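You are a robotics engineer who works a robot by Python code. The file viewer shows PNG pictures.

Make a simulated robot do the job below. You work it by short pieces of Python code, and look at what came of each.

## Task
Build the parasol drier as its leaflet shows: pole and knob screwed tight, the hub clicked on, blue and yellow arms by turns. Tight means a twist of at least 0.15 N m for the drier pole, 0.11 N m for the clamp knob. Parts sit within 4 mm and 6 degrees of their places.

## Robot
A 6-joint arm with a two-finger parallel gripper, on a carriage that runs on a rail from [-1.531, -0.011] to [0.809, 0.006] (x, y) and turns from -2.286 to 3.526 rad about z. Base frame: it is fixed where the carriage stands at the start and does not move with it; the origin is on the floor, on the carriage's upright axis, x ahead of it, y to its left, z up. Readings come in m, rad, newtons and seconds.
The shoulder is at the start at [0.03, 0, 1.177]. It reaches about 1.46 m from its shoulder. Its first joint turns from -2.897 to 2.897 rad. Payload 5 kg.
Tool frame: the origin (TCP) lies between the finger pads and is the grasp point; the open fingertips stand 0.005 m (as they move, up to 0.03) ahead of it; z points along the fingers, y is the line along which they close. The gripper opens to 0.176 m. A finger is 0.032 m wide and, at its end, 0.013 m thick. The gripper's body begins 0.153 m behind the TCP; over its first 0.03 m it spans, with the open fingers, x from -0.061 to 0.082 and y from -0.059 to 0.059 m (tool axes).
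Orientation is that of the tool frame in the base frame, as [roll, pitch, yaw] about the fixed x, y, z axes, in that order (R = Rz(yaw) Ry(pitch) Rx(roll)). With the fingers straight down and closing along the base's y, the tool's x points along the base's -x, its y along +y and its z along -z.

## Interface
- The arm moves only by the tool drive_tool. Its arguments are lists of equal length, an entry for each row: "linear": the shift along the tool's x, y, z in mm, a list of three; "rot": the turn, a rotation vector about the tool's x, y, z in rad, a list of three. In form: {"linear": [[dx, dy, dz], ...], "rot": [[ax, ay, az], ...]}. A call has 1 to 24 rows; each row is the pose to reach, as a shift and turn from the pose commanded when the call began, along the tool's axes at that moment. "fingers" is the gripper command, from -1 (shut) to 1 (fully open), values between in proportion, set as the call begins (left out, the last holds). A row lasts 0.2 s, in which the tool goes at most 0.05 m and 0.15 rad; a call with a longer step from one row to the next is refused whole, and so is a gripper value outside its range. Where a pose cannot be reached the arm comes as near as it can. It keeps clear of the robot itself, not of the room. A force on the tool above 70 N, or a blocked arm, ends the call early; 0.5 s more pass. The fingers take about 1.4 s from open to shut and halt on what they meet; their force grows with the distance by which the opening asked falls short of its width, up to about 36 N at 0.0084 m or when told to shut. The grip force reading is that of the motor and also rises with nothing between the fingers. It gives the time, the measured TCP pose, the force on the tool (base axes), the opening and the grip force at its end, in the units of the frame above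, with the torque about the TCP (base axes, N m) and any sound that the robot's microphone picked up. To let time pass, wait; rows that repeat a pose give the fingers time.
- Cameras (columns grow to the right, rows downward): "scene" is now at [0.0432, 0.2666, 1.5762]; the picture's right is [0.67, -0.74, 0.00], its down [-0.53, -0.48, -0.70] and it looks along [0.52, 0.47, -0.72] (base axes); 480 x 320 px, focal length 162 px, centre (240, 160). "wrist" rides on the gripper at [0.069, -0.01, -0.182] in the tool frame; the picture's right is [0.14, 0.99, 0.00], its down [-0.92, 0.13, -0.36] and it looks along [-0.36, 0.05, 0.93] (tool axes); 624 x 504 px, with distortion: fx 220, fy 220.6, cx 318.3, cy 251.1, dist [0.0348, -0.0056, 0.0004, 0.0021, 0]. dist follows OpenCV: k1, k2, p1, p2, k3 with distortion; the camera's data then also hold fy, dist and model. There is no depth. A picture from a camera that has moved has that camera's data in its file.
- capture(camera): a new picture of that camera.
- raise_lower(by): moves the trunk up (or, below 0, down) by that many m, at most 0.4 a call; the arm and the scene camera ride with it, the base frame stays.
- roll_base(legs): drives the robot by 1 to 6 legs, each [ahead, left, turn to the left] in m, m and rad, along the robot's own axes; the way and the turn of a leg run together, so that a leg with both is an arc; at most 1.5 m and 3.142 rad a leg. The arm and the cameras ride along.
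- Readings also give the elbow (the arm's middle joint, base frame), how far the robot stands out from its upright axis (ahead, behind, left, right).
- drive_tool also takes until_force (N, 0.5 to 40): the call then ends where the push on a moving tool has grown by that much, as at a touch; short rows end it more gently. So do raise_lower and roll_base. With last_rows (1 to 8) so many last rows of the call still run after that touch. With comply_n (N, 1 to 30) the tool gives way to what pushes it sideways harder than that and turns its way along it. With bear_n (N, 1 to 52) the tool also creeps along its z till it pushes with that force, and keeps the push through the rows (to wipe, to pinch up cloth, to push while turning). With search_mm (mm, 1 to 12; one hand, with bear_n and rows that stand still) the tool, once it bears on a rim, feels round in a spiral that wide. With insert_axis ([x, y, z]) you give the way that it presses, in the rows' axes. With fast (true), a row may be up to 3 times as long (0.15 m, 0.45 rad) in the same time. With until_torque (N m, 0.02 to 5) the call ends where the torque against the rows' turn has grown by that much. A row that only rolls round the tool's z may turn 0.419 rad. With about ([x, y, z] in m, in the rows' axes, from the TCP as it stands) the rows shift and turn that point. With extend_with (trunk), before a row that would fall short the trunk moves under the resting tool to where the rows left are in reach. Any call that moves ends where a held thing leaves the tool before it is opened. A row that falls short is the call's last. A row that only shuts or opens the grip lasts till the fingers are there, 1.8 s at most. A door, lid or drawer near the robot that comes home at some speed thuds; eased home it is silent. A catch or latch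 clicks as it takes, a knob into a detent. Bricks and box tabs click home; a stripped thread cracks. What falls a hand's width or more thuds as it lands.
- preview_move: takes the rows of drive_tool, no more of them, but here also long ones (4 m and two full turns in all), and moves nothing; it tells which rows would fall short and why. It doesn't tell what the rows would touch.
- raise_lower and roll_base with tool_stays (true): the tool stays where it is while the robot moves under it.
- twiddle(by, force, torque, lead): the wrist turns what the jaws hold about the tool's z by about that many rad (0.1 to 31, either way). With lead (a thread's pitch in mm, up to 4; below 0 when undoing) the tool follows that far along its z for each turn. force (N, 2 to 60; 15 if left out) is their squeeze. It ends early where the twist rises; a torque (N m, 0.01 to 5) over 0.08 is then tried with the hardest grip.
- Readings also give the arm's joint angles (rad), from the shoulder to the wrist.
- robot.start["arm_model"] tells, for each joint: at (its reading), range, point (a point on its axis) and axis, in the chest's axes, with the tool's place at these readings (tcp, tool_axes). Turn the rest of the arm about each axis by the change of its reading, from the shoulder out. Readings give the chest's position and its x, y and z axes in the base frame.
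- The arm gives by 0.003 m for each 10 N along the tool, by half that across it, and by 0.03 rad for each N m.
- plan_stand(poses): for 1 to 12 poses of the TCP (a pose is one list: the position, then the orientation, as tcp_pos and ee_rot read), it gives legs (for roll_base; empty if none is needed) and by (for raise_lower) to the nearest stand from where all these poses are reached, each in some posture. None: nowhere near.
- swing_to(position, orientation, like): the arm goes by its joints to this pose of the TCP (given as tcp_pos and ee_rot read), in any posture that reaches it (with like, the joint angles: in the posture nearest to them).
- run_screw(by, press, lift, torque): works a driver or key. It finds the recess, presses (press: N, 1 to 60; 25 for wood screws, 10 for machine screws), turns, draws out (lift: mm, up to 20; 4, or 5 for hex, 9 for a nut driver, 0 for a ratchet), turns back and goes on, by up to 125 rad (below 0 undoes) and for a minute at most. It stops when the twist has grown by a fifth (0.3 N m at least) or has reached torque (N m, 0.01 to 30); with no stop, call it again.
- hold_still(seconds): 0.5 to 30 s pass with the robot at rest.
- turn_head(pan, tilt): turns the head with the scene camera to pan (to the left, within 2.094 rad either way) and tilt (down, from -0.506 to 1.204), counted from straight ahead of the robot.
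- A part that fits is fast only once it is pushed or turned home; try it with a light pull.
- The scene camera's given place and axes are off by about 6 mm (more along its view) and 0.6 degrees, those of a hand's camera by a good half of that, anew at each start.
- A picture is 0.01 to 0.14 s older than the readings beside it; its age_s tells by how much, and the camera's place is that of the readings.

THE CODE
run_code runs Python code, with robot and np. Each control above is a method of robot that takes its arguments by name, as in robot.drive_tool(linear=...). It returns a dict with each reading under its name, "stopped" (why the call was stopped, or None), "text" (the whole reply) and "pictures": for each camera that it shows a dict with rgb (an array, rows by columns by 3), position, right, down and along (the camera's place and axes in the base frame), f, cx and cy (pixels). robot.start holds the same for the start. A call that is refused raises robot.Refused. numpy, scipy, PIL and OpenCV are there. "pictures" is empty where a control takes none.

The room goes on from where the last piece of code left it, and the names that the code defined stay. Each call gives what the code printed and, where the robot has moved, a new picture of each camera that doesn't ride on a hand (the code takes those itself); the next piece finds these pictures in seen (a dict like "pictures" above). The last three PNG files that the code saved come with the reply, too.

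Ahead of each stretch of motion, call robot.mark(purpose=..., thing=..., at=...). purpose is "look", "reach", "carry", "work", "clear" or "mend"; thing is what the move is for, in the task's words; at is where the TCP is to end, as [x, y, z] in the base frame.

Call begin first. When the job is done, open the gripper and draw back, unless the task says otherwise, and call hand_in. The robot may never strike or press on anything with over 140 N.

Request:
begin()

```text
The code runs in /workdir/runs/start0.
clock: 0.0
tcp_pos: [0.5448, 0.3066, 1.1073]
ee_rot: [3.141, 0.0, 3.141]
force: [-0.1, -0.6, -0.4]
ft_torque: [-0.03, 0.02, -0.02]
opening: 0.1759
grip_force: 0.0
joint angles: [-0.534, 0.349, 0.0, 2.1, 0.0, 0.693, 0.534]
elbow: [0.2566, 0.1319, 1.7705]
trunk travel left (down, up): [-0.144, 0.206]
robot x, y, heading: [-0.0, -0.0006, -0.0]
stands out: [1.04, 1.762, 0.425, 0.247]
chest position: [0.0003, 0.001, 1.1778]
chest axes: [[1.0, 0.0, 0.0], [0.0, 1.0, 0.0], [0.0, 0.0, 1.0]]
head pan, tilt: [0.73, 0.798]
at 0 s; pictures: scene
```

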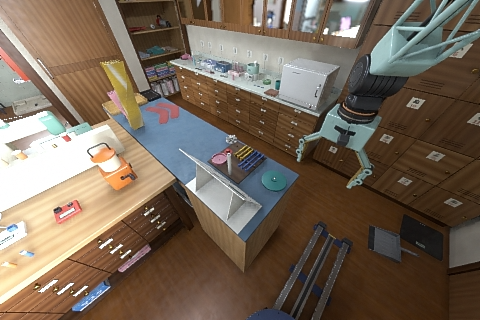

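```python
import json
from PIL import Image
def show(d, depth=0):
    for k,v in d.items():
        if isinstance(v, dict):
            print('  '*depth+k+':'); show(v, depth+1)
        elif isinstance(v, np.ndarray) and v.size>50: print('  '*depth+k, v.shape)
        else: print('  '*depth+str(k), v)
show(robot.start)
r=robot.capture(camera='scene'); 
im=r['pictures']['scene']['rgb']
Image.fromarray(im).resize((1440,960),Image.LANCZOS).save('s0.png')
Image.fromarray(im[120:230,160:310]).resize((1200,880),Image.BICUBIC).save('s1.png')
r=robot.capture(camera='wrist'); show(r)
Image.fromarray(r['pictures']['wrist']['rgb']).save('w0.png')
```

```text
stopped None
text clock: 0.0
tcp_pos: [0.5448, 0.3066, 1.1073]
ee_rot: [3.141, 0.0, 3.141]
force: [-0.1, -0.6, -0.4]
ft_torque: [-0.03, 0.02, -0.02]
opening: 0.1759
grip_force: 0.0
joint angles: [-0.534, 0.349, 0.0, 2.1, 0.0, 0.693, 0.534]
elbow: [0.2566, 0.1319, 1.7705]
trunk travel left (down, up): [-0.144, 0.206]
robot x, y, heading: [-0.0, -0.0006, -0.0]
stands out: [1.04, 1.762, 0.425, 0.247]
chest position: [0.0003, 0.001, 1.1778]
chest axes: [[1.0, 0.0, 0.0], [0.0, 1.0, 0.0], [0.0, 0.0, 1.0]]
head pan, tilt: [0.73, 0.798]
clock 0.0
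tcp_pos [0.5448, 0.3066, 1.1073]
ee_rot [3.141, 0.0, 3.141]
force [-0.1, -0.6, -0.4]
ft_torque [-0.03, 0.02, -0.02]
opening 0.1759
grip_force 0.0
joint angles [-0.534, 0.349, 0.0, 2.1, 0.0, 0.693, 0.534]
elbow [0.2566, 0.1319, 1.7705]
trunk travel left (down, up) [-0.144, 0.206]
robot x, y, heading [-0.0, -0.0006, -0.0]
stands out [1.04, 1.762, 0.425, 0.247]
chest position [0.0003, 0.001, 1.1778]
chest axes [[1.0, 0.0, 0.0], [0.0, 1.0, 0.0], [0.0, 0.0, 1.0]]
head pan, tilt [0.73, 0.798]
pictures:
  scene:
    position [0.0432 0.2666 1.5762]
    right [ 0.6671 -0.745   0.    ]
    down [-0.5332 -0.4775 -0.6983]
    along [ 0.5203  0.4658 -0.7158]
    f 162.0
    cx 240.0
    cy 160.0
    age_s 0.033
    rgb (320, 480, 3)
  wrist:
    position [0.4764 0.2941 1.2895]
    right [-0.1381  0.9904  0.    ]
    down [0.9228 0.1286 0.3634]
    along [ 0.3598  0.0503 -0.9316]
    f 220.0
    cx 318.3
    cy 251.1
    fy 220.6
    dist [ 0.0348 -0.0056  0.0004  0.0021  0.    ]
    model radial
    age_s 0.03
    rgb (504, 624, 3)
arm_model:
  at [-0.53442, 0.34837, 0.0, 2.10015, 0.0, 0.69324, 0.53442]
  range [[-2.86234, 2.86234], [-1.46608, 2.05949], [0.0, 0.0], [0.03491, 2.56563], [-2.86234, 2.86234], [-2.00713, 2.00713], [-3.00197, 3.00197]]
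  point [[0.03, 0.0, -0.178], [0.03, 0.0, 0.0], [0.0872, 0.0339, 0.1832], [0.2572, 0.1345, 0.5952], [0.3697, 0.2011, 0.5082], [0.5456, 0.3052, 0.2621], [0.5456, 0.3052, 0.1921]]
  axis [[0.0, 0.0, -1.0], [-0.5094, 0.8605, 0.0], [0.0, 0.0, 0.0], [-0.5094, 0.8605, 0.0], [0.5499, 0.3255, -0.7692], [-0.5094, 0.8605, 0.0], [0.0, -0.0001, -1.0]]
  slides [False, False, False, False, False, False, False]
  tcp [0.5456, 0.3052, -0.0709]
  tool_axes [[-1.0, -0.0001, 0.0], [-0.0001, 1.0, -0.0001], [0.0, -0.0001, -1.0]]
stopped None
text taken
taken 
pictures:
  wrist:
    position [0.4764 0.2941 1.2895]
    right [-0.1381  0.9904  0.    ]
    down [0.9228 0.1286 0.3634]
    along [ 0.3598  0.0503 -0.9316]
    f 220.0
    cx 318.3
    cy 251.1
    fy 220.6
    dist [ 0.0348 -0.0056  0.0004  0.0021  0.    ]
    model radial
    age_s 0.03
    rgb (504, 624, 3)
at 0 s; pictures: s0.png, s1.png, w0.png
```

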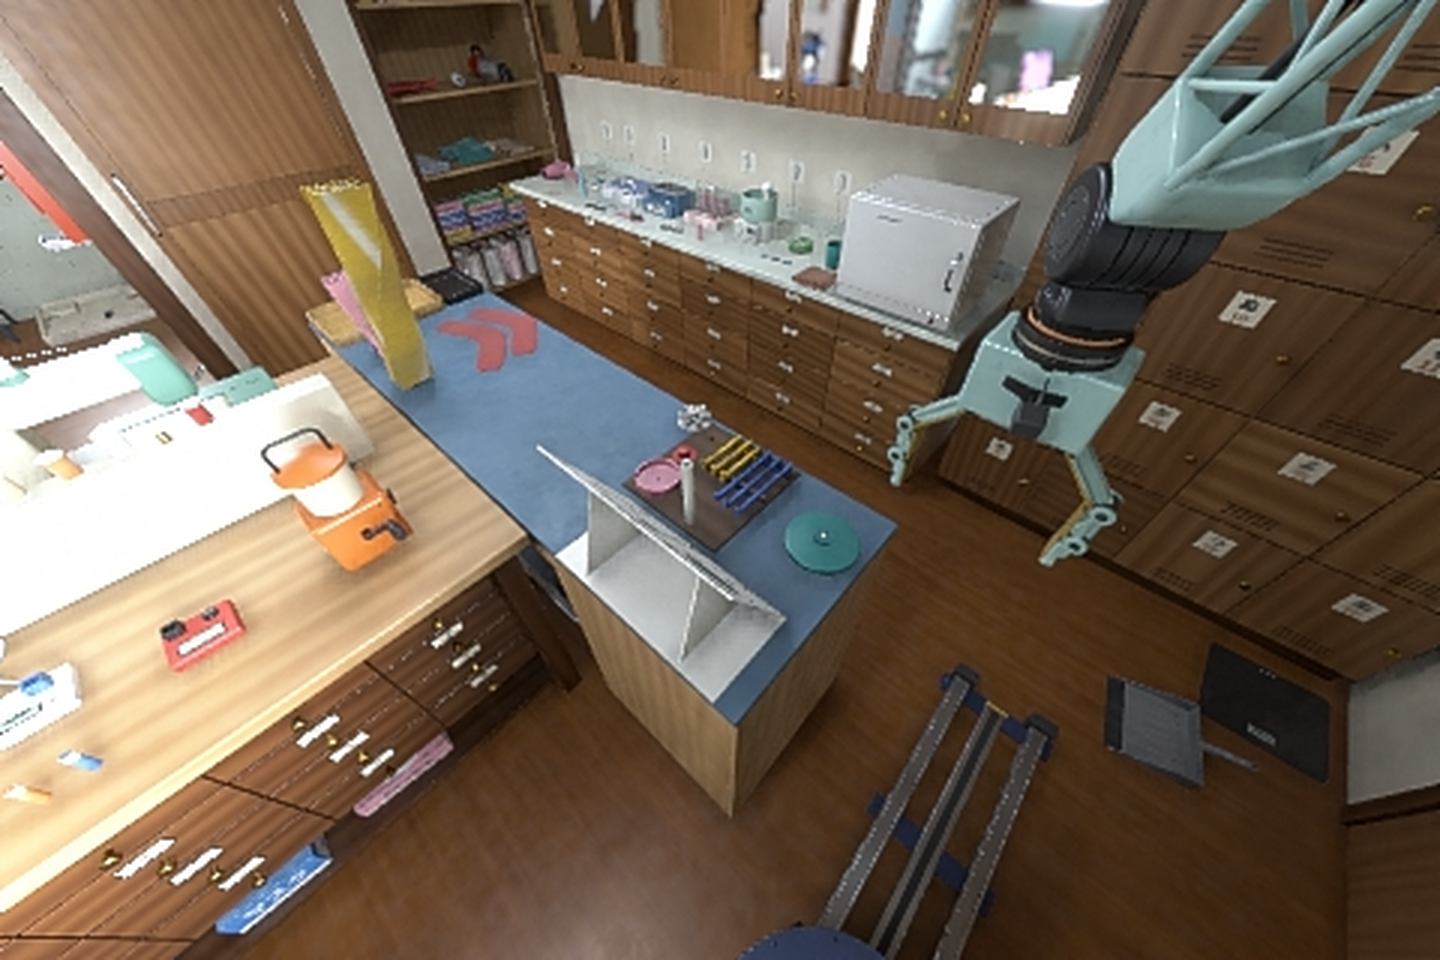

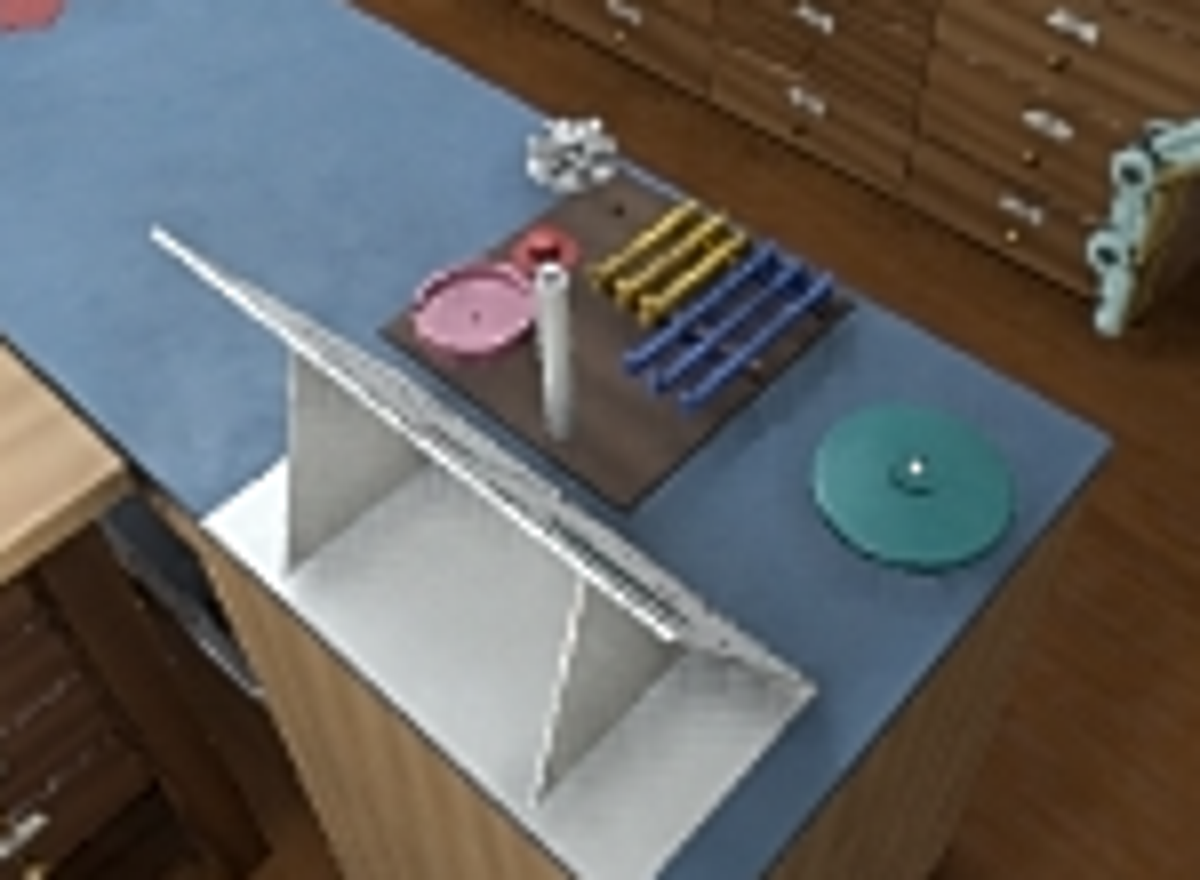

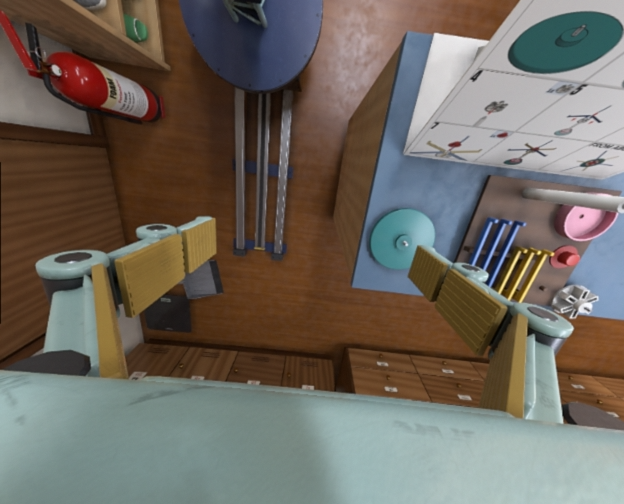

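```python
import cv2, pickle
from scipy.spatial.transform import Rotation as Rot
np.set_printoptions(precision=4, suppress=True, linewidth=160)
def Kof(p): return np.array([[p['f'],0,p['cx']],[0,p.get('fy',p['f']),p['cy']],[0,0,1.]])
def Dof(p): return np.array(p.get('dist',np.zeros(5)),float)
def Rof(p):
    R=np.array([p['right'],p['down'],p['along']],float).T
    u,s,v=np.linalg.svd(R); return u@v
def ray(p,uv):
    n=cv2.undistortPointsIter(np.array([[uv]],float),Kof(p),Dof(p),None,None,(3,50,1e-9))[0,0]
    d=Rof(p)@np.array([n[0],n[1],1]); return np.array(p['position'],float), d/np.linalg.norm(d)
def proj(p,X):
    X=np.atleast_2d(np.array(X,float)); c=(X-np.array(p['position']))@Rof(p)
    uv,_=cv2.projectPoints(c,np.zeros(3),np.zeros(3),Kof(p),Dof(p)); return uv[:,0]
def onz(p,uv,z):
    o,d=ray(p,uv); return o+d*(z-o[2])/d[2]
def tri(*obs):
    A=np.zeros((3,3));b=np.zeros(3)
    for p,uv in obs:
        o,d=ray(p,uv);M=np.eye(3)-np.outer(d,d);A+=M;b+=M@o
    X=np.linalg.solve(A,b)
    return X,[np.round(proj(p,X)[0]-uv,1) for p,uv in obs]
def crop(p,box,s,name,grid=0,pts=None,interp=cv2.INTER_CUBIC,gamma=1):
    im=p['rgb'] if isinstance(p,dict) else p
    x0,y0,x1,y1=box
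    c=cv2.resize(np.ascontiguousarray(im[y0:y1,x0:x1]),None,fx=s,fy=s,interpolation=interp)
    c=np.clip(255*(np.clip(c,0,255)/255.)**gamma,0,255).astype(np.uint8)
    if grid:
        for x in range((x0//grid+1)*grid,x1,grid):
            X=int((x-x0+.5)*s); cv2.line(c,(X,0),(X,8),(255,255,0),1); cv2.putText(c,str(x),(X-12,20),0,0.4,(255,255,0),1)
        for y in range((y0//grid+1)*grid,y1,grid):
            Y=int((y-y0+.5)*s); cv2.line(c,(0,Y),(8,Y),(255,255,0),1); cv2.putText(c,str(y),(10,Y+4),0,0.4,(255,255,0),1)
    if pts is not None:
        for u,v in pts:
            cv2.circle(c,(int(round((u-x0+.5)*s-.5)),int(round((v-y0+.5)*s-.5))),1,(255,0,255),-1)
    Image.fromarray(c).save(name); return c
S0=robot.start['pictures']['scene'];W0=robot.start['pictures']['wrist']
def grab(cam,n=4):
    ps=[robot.capture(camera=cam)['pictures'][cam] for i in range(n)]
    p=dict(ps[-1]); p['rgb']=np.mean([q['rgb'].astype(np.float32) for q in ps],0); return p
W0=grab('wrist');S0=grab('scene')
crop(W0,(350,160,624,340),5,'a.png',20)
crop(W0,(400,0,624,190),5,'b.png',20)
print('stud',tri((S0,(274,178)),(W0,(405.5,243))))
print('corner',tri((S0,(298.5,174.5)),(W0,(352.5,287))))
print('corner2',tri((S0,(245,241.5)),(W0,(406,32))))
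print('hub',tri((S0,(231,138)),(W0,(577,301))))
print('knob',tri((S0,(227.5,150)),(W0,(572,259))))
```

```text
stud (array([0.6095, 0.5075, 0.828 ]), [array([0.1, 0.1]), array([0.4, 0.2])])
corner (array([0.7439, 0.4175, 0.8116]), [array([0. , 0.1]), array([0.2, 0.1])])
corner2 (array([0.246 , 0.4165, 0.782 ]), [array([0.1, 0.2]), array([0.5, 0.1])])
hub (array([0.6977, 0.941 , 0.8353]), [array([0., 1.]), array([3.1, 2.8])])
knob (array([0.5985, 0.8784, 0.827 ]), [array([0. , 0.5]), array([1.7, 1.2])])
at 0 s; pictures: a.png, b.png
```

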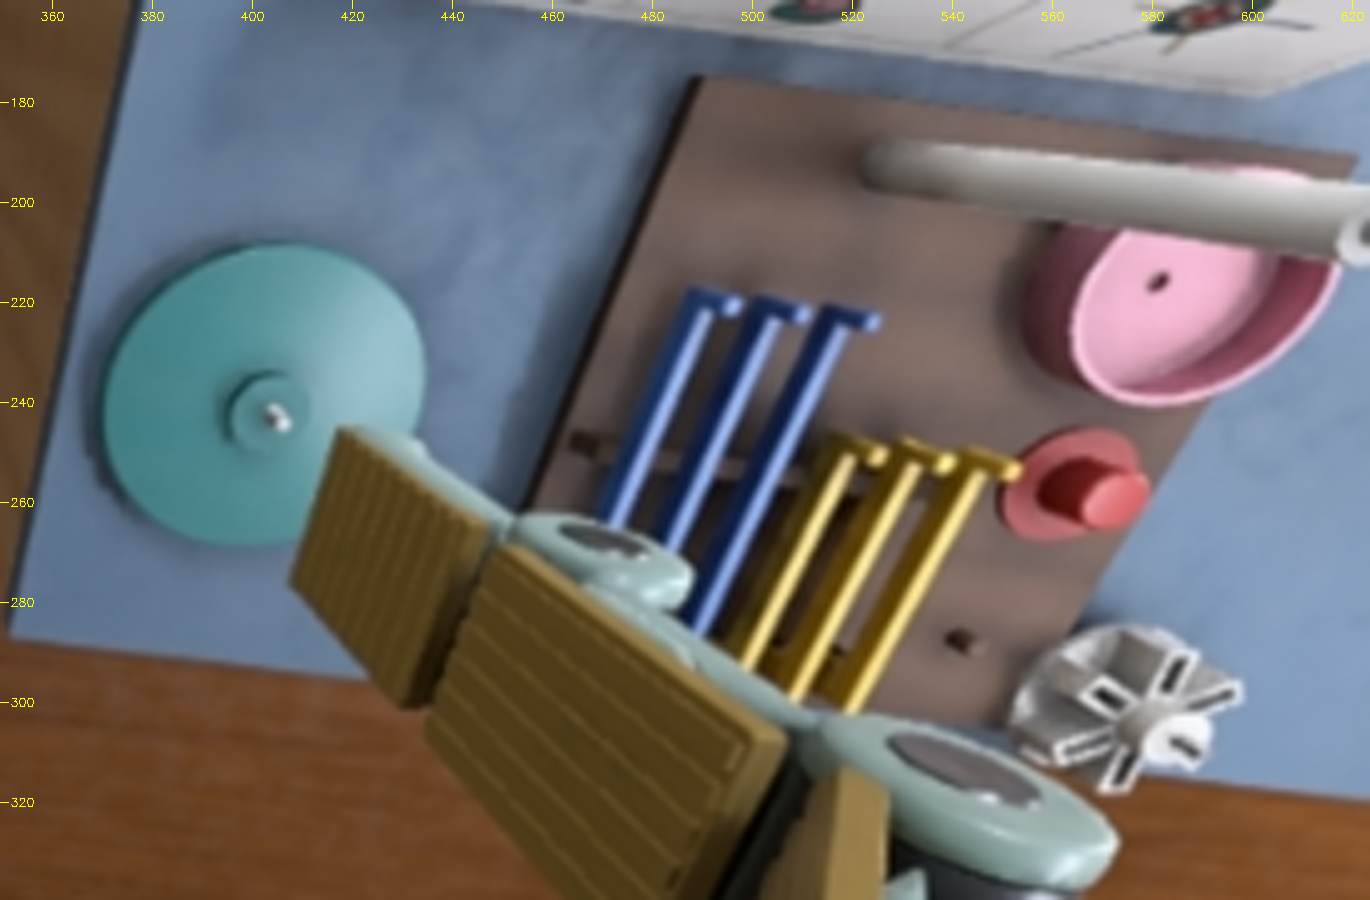

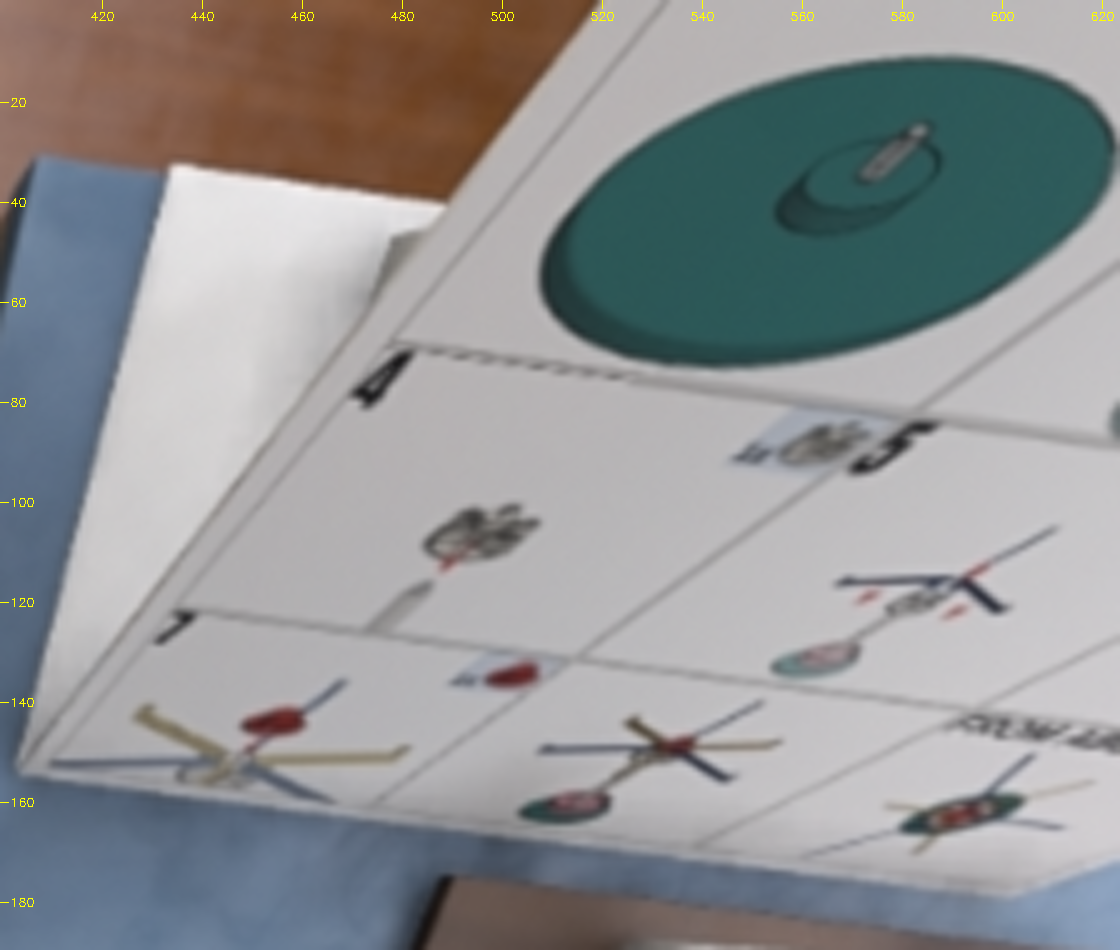

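```python
print('leaf bottom near',tri((S0,(261.5,206)),(W0,(403,154))))
print('plate back near',tri((S0,(238,233)),(W0,(434,32.5))))
print('tray corner',tri((S0,(238.5,183)),(W0,(490,174.5))))
print('tray corner2',tri((S0,(207,161)),(W0,(621,190.5))))
print('pole top',tri((S0,(228.5,154)),(W0,(622.5,206))))
print('pole bottom',tri((S0,(229.5,173)),(W0,(527,192.5))))
print('basket hole',tri((S0,(219,159)),(W0,(581.3,215.8))))
for uv in [(179,149),(244,199.5)]:
    o,d=ray(S0,uv)
    for x in (0.26,0.28,0.3,0.32): print(uv,o+d*(x-o[0])/d[0])
for uv in [(185,185.5),(238,233),(196,191),(227,220)]: print(onz(S0,uv,0.8))
P=[[0.61,0.51,0.83,np.pi,0,-np.pi/2],[0.61,0.51,1.1,np.pi,0,-np.pi/2],[0.70,0.94,0.83,np.pi,0,-np.pi/2],[0.70,0.94,1.1,np.pi,0,-np.pi/2],[0.52,0.87,0.83,np.pi,0,-np.pi/2],[0.63,0.67,0.83,np.pi,0,np.pi],[0.61,0.45,1.0,np.pi,0,0]]
print(robot.plan_stand(poses=P)['text'])
```

```text
leaf bottom near (array([0.4339, 0.4633, 0.7948]), [array([0.1, 0.2]), array([0.5, 0.1])])
plate back near (array([0.2481, 0.4607, 0.7979]), [array([0.3, 0.4]), array([1.3, 0.2])])
tray corner (array([0.4512, 0.6415, 0.8136]), [array([0.3, 0.6]), array([2. , 0.8])])
tray corner2 (array([0.4483, 0.9204, 0.8042]), [array([0.1, 0.7]), array([2.6, 1.2])])
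pole top (array([0.4782, 0.7396, 0.9594]), [array([0.1, 1.1]), array([4.9, 2.5])])
pole bottom (array([0.4754, 0.7389, 0.803 ]), [array([0.2, 0.6]), array([2.1, 1. ])])
basket hole (array([0.508 , 0.8674, 0.811 ]), [array([0.2, 0.9]), array([3.4, 1.9])])
(179, 149) [0.26   0.8196 1.1015]
(179, 149) [0.28   0.8707 1.0578]
(179, 149) [0.3    0.9217 1.014 ]
(179, 149) [0.32   0.9727 0.9702]
(244, 199.5) [0.26   0.443  1.1039]
(244, 199.5) [0.28   0.4593 1.0603]
(244, 199.5) [0.3    0.4756 1.0168]
(244, 199.5) [0.32   0.4919 0.9732]
[0.2405 0.8716 0.8   ]
[0.2479 0.4623 0.8   ]
[0.2598 0.7937 0.8   ]
[0.2577 0.5444 0.8   ]
legs: [[0.37, 0.0027, 0.0]]
by: 0.2
at 0 s; pictures: scene
```

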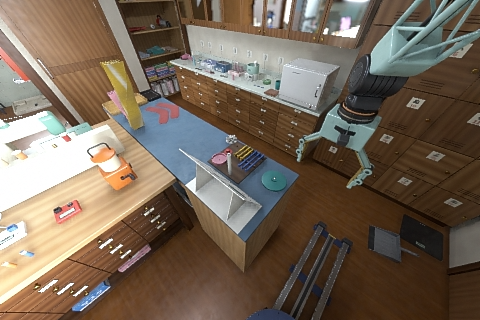

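```python
def brief(r):
    print(r['text'])
th=1.2
V=np.array([[np.sin(th),-(1-np.cos(th))],[1-np.cos(th),np.sin(th)]])/th
a,l=np.linalg.solve(V,[0.78,0.0057])
robot.mark(purpose='reach',thing='parasol drier parts',at=[0.69,0.62,1.107])
r=robot.roll_base(legs=[[float(a),float(l),th]]); brief(r)
W1=grab('wrist'); crop(W1,(0,0,624,504),2,'a.png')
```

```text
clock: 4.6
tcp_pos: [0.6954, 0.6236, 1.1057]
ee_rot: [3.14, 0.0, -1.941]
force: [0.2, -0.1, 0.5]
ft_torque: [0.04, 0.01, -0.01]
opening: 0.1759
grip_force: 0.1
joint angles: [-0.534, 0.349, 0.0, 2.1, 0.0, 0.693, 0.534]
elbow: [0.7502, 0.295, 1.7751]
trunk travel left (down, up): [-0.144, 0.206]
robot x, y, heading: [0.7828, 0.0039, 1.2]
stands out: [0.617, 1.064, 2.414, 0.288]
chest position: [0.7819, 0.0055, 1.1772]
chest axes: [[0.3621, 0.9322, 0.0001], [-0.9322, 0.3621, 0.0], [0.0, -0.0001, 1.0]]
head pan, tilt: [0.73, 0.798]
cut short: leg 1
at 5 s; pictures: scene, a.png
```

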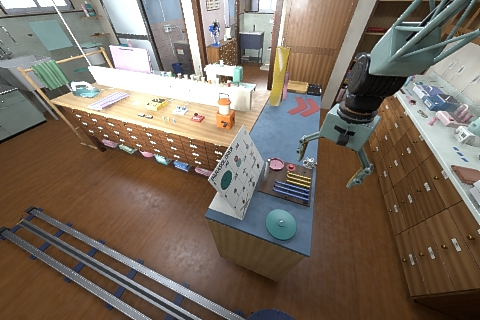

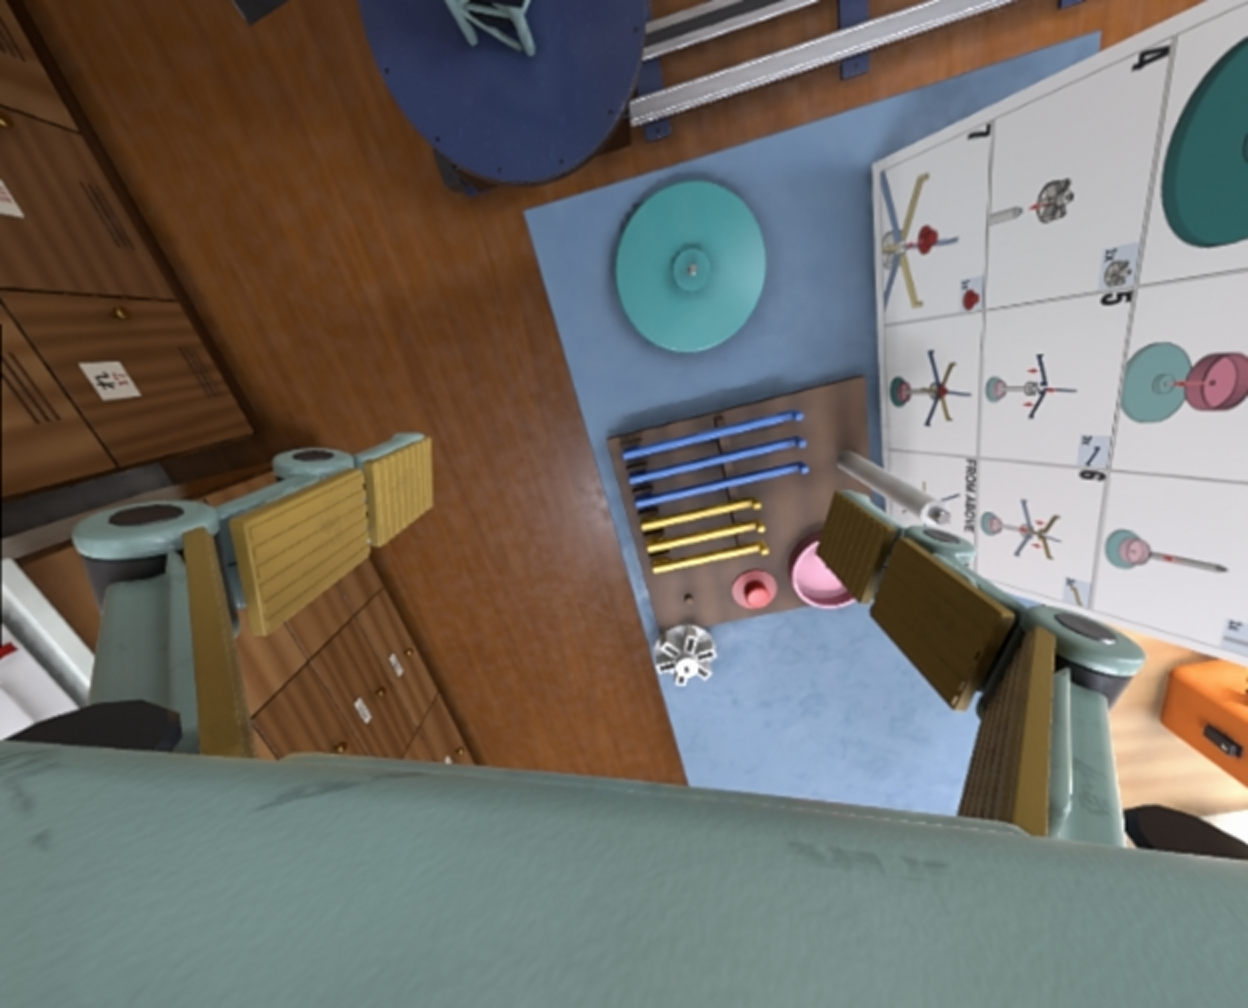

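```python
last=r
LOG={}
def snap(name,n=6,scene=False):
    p=grab('wrist',n); p['tcp']=np.array(last['tcp_pos']); p['rot']=np.array(last['ee_rot']); p['opening']=last['opening']; LOG[name]=p
    if scene: LOG[name+'s']=grab('scene',n)
    return p
W0['tcp']=np.array(robot.start['tcp_pos']);W0['rot']=np.array(robot.start['ee_rot']);LOG['W0']=W0;LOG['W0s']=S0
W1=snap('W1',10,True);S1=LOG['W1s']
print('stud top',tri((W0,(405.5,243.3)),(W1,(345.8,134.5))))
print('table corner',tri((W0,(351.5,287)),(W1,(262,105.5))))
print('table corner2',tri((W0,(406.5,31)),(W1,(550.5,15))))
print('leaf corner',tri((W0,(403,154)),(W1,(435.5,81.5))))
print('tray corner',tri((W0,(490,174.5)),(W1,(431.5,187.5))))
print('leaf 4',tri((W0,(477,68)),(W1,(587,18))))
print('leaf 5',tri((W0,(581,82)),(W1,(567,145))))
def rect(p,O,U,Vv,w,h,s):
    uu,vv=np.meshgrid(np.arange(int(w*s))/s,np.arange(int(h*s))/s)
    X=np.array(O)+uu[...,None]*np.array(U)+vv[...,None]*np.array(Vv)
    c=(X-np.array(p['position']))@Rof(p); x=c[...,0]/c[...,2];y=c[...,1]/c[...,2]
    k1,k2,p1,p2,k3=Dof(p); r2=x*x+y*y; g=1+k1*r2+k2*r2*r2
    xd=x*g+2*p1*x*y+p2*(r2+2*x*x); yd=y*g+p1*(r2+2*y*y)+2*p2*x*y
    K=Kof(p)
    return cv2.remap(p['rgb'].astype(np.float32),(xd*K[0,0]+K[0,2]).astype(np.float32),(yd*K[1,1]+K[1,2]).astype(np.float32),cv2.INTER_LANCZOS4)
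def save(im,n): Image.fromarray(np.clip(im,0,255).astype(np.uint8)).save(n)
dn=np.array([0.42,0,-0.907])
save(rect(W1,np.array([0.434,0.44,0.797])-dn*0.38,[0,1,0],dn,0.46,0.40,3000),'a.png')
crop(W1,(290,175,490,355),7,'b.png',20)
crop(S1,(195,115,335,255),8,'c.png',20)
```

```text
stud top (array([0.6149, 0.5153, 0.8099]), [array([ 0.1, -0.1]), array([-0.1, -0. ])])
table corner (array([0.7633, 0.4246, 0.7751]), [array([ 0.4, -0.4]), array([-0.7, -0.4])])
table corner2 (array([0.2396, 0.4189, 0.7725]), [array([ 0.4, -0.4]), array([-0.5, -0.1])])
leaf corner (array([0.4326, 0.4672, 0.7796]), [array([-0.1,  0.1]), array([0.1, 0. ])])
tray corner (array([0.4485, 0.6579, 0.7845]), [array([-0.,  0.]), array([0., 0.])])
leaf 4 (array([0.3397, 0.4763, 0.9387]), [array([-0.,  0.]), array([0., 0.])])
leaf 5 (array([0.3369, 0.613 , 0.9367]), [array([ 0.8, -0.4]), array([-0.6, -0.1])])
at 5 s; pictures: a.png, b.png, c.png
```

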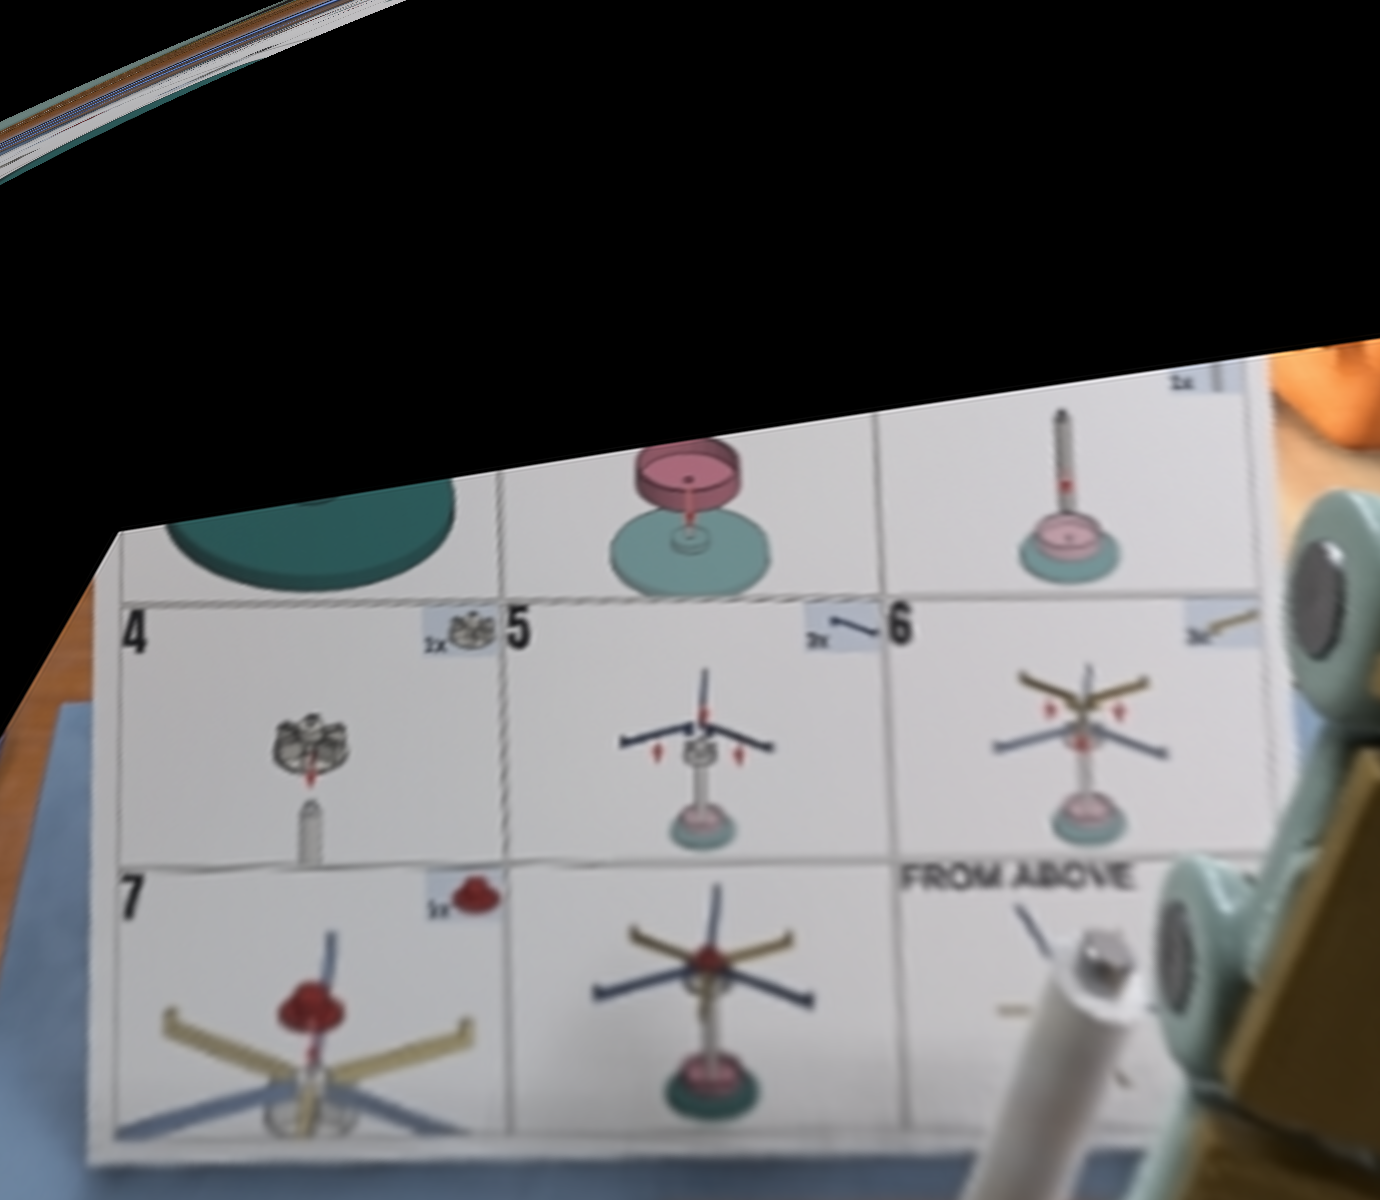

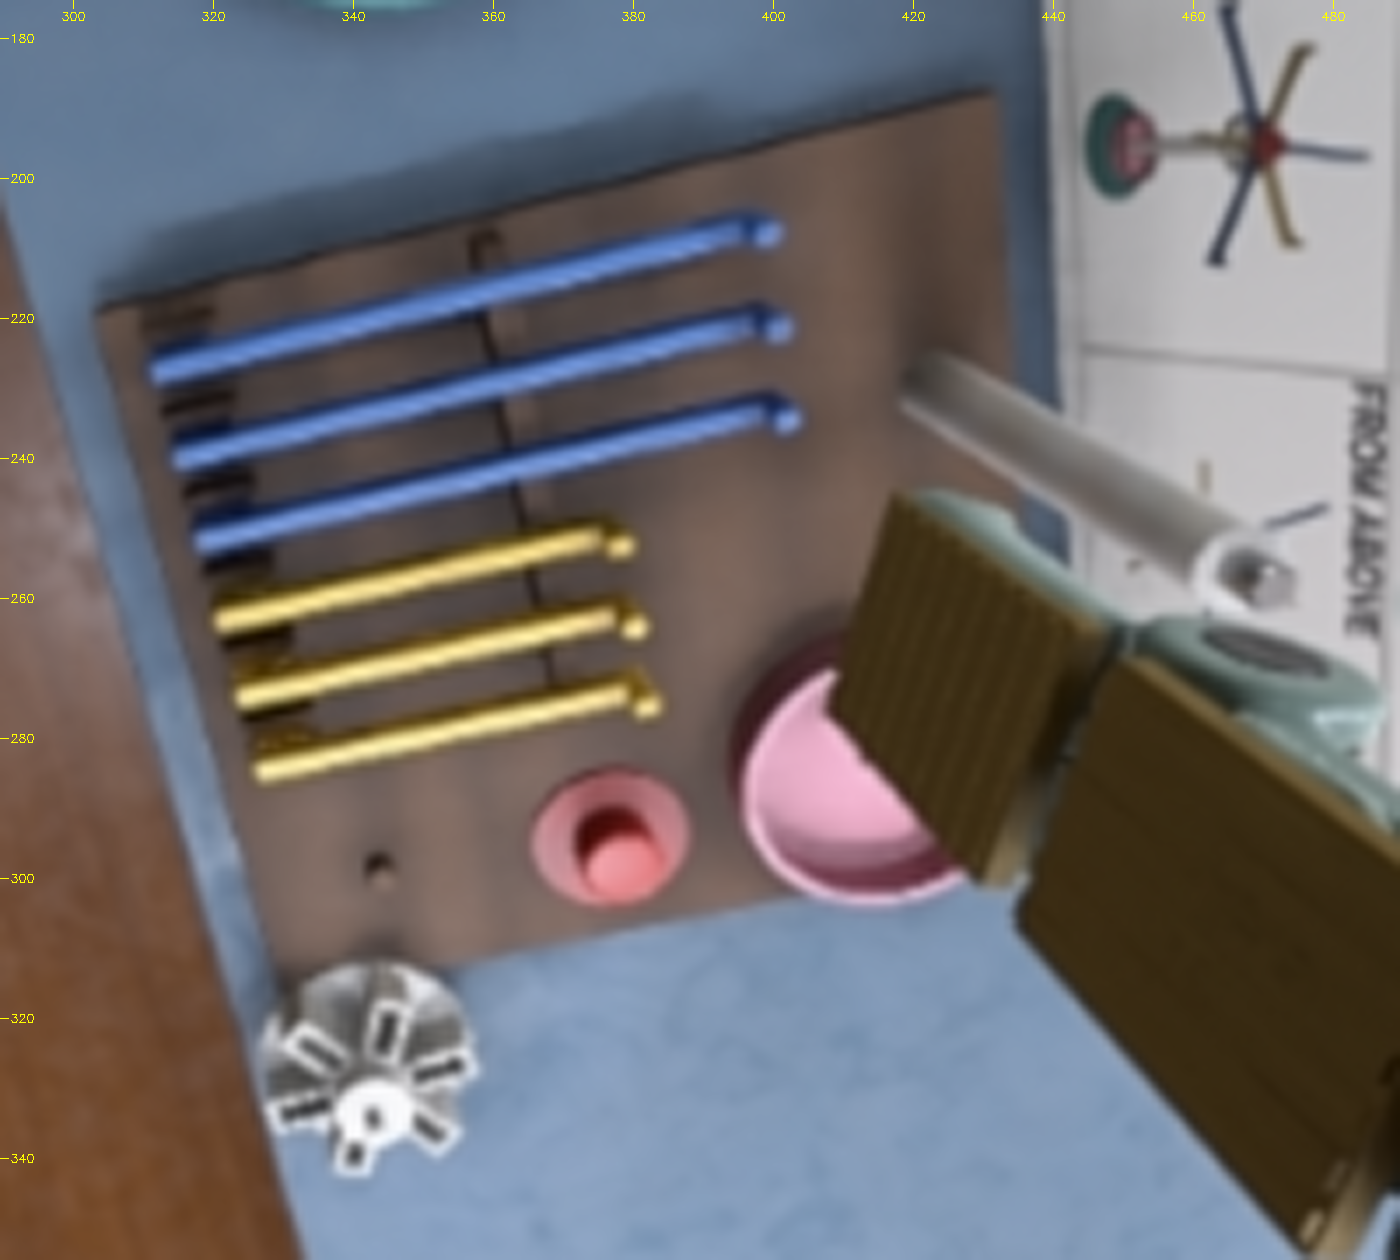

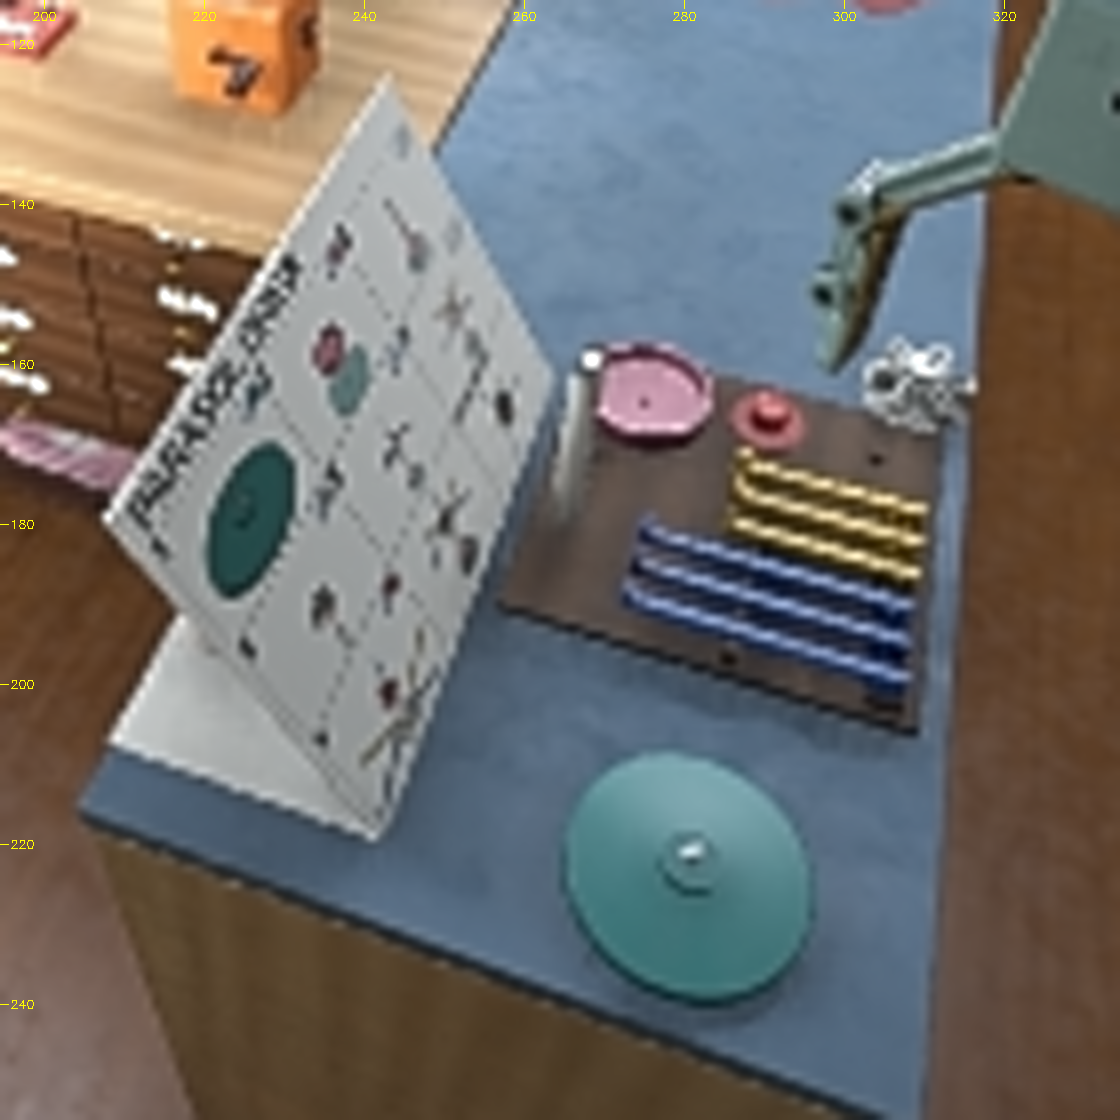

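```python
def Rt(e): return Rot.from_euler('xyz',e).as_matrix()
for p in (W0,W1):
    R=Rt(p['rot']); print(p['position'],R.T@(p['position']-p['tcp']),'\n',R.T@Rof(p))
crop(W1,(300,80,394,184),12,'a.png',10)
crop(W1,(100,195,240,335),8,'b.png',10)
crop(W1,(390,225,530,365),8,'c.png',10,gamma=0.7)
```

```text
[0.4764 0.2941 1.2895] [ 0.0684 -0.0124 -0.1822] 
 [[ 0.1387 -0.9227 -0.3598]
 [ 0.9903  0.1294  0.0499]
 [ 0.0005 -0.3633  0.9317]]
[0.6782 0.556  1.2885] [ 0.0692 -0.0081 -0.1828] 
 [[ 0.1397 -0.9232 -0.3581]
 [ 0.9902  0.1309  0.0488]
 [ 0.0018 -0.3614  0.9324]]
at 5 s; pictures: a.png, b.png, c.png
```

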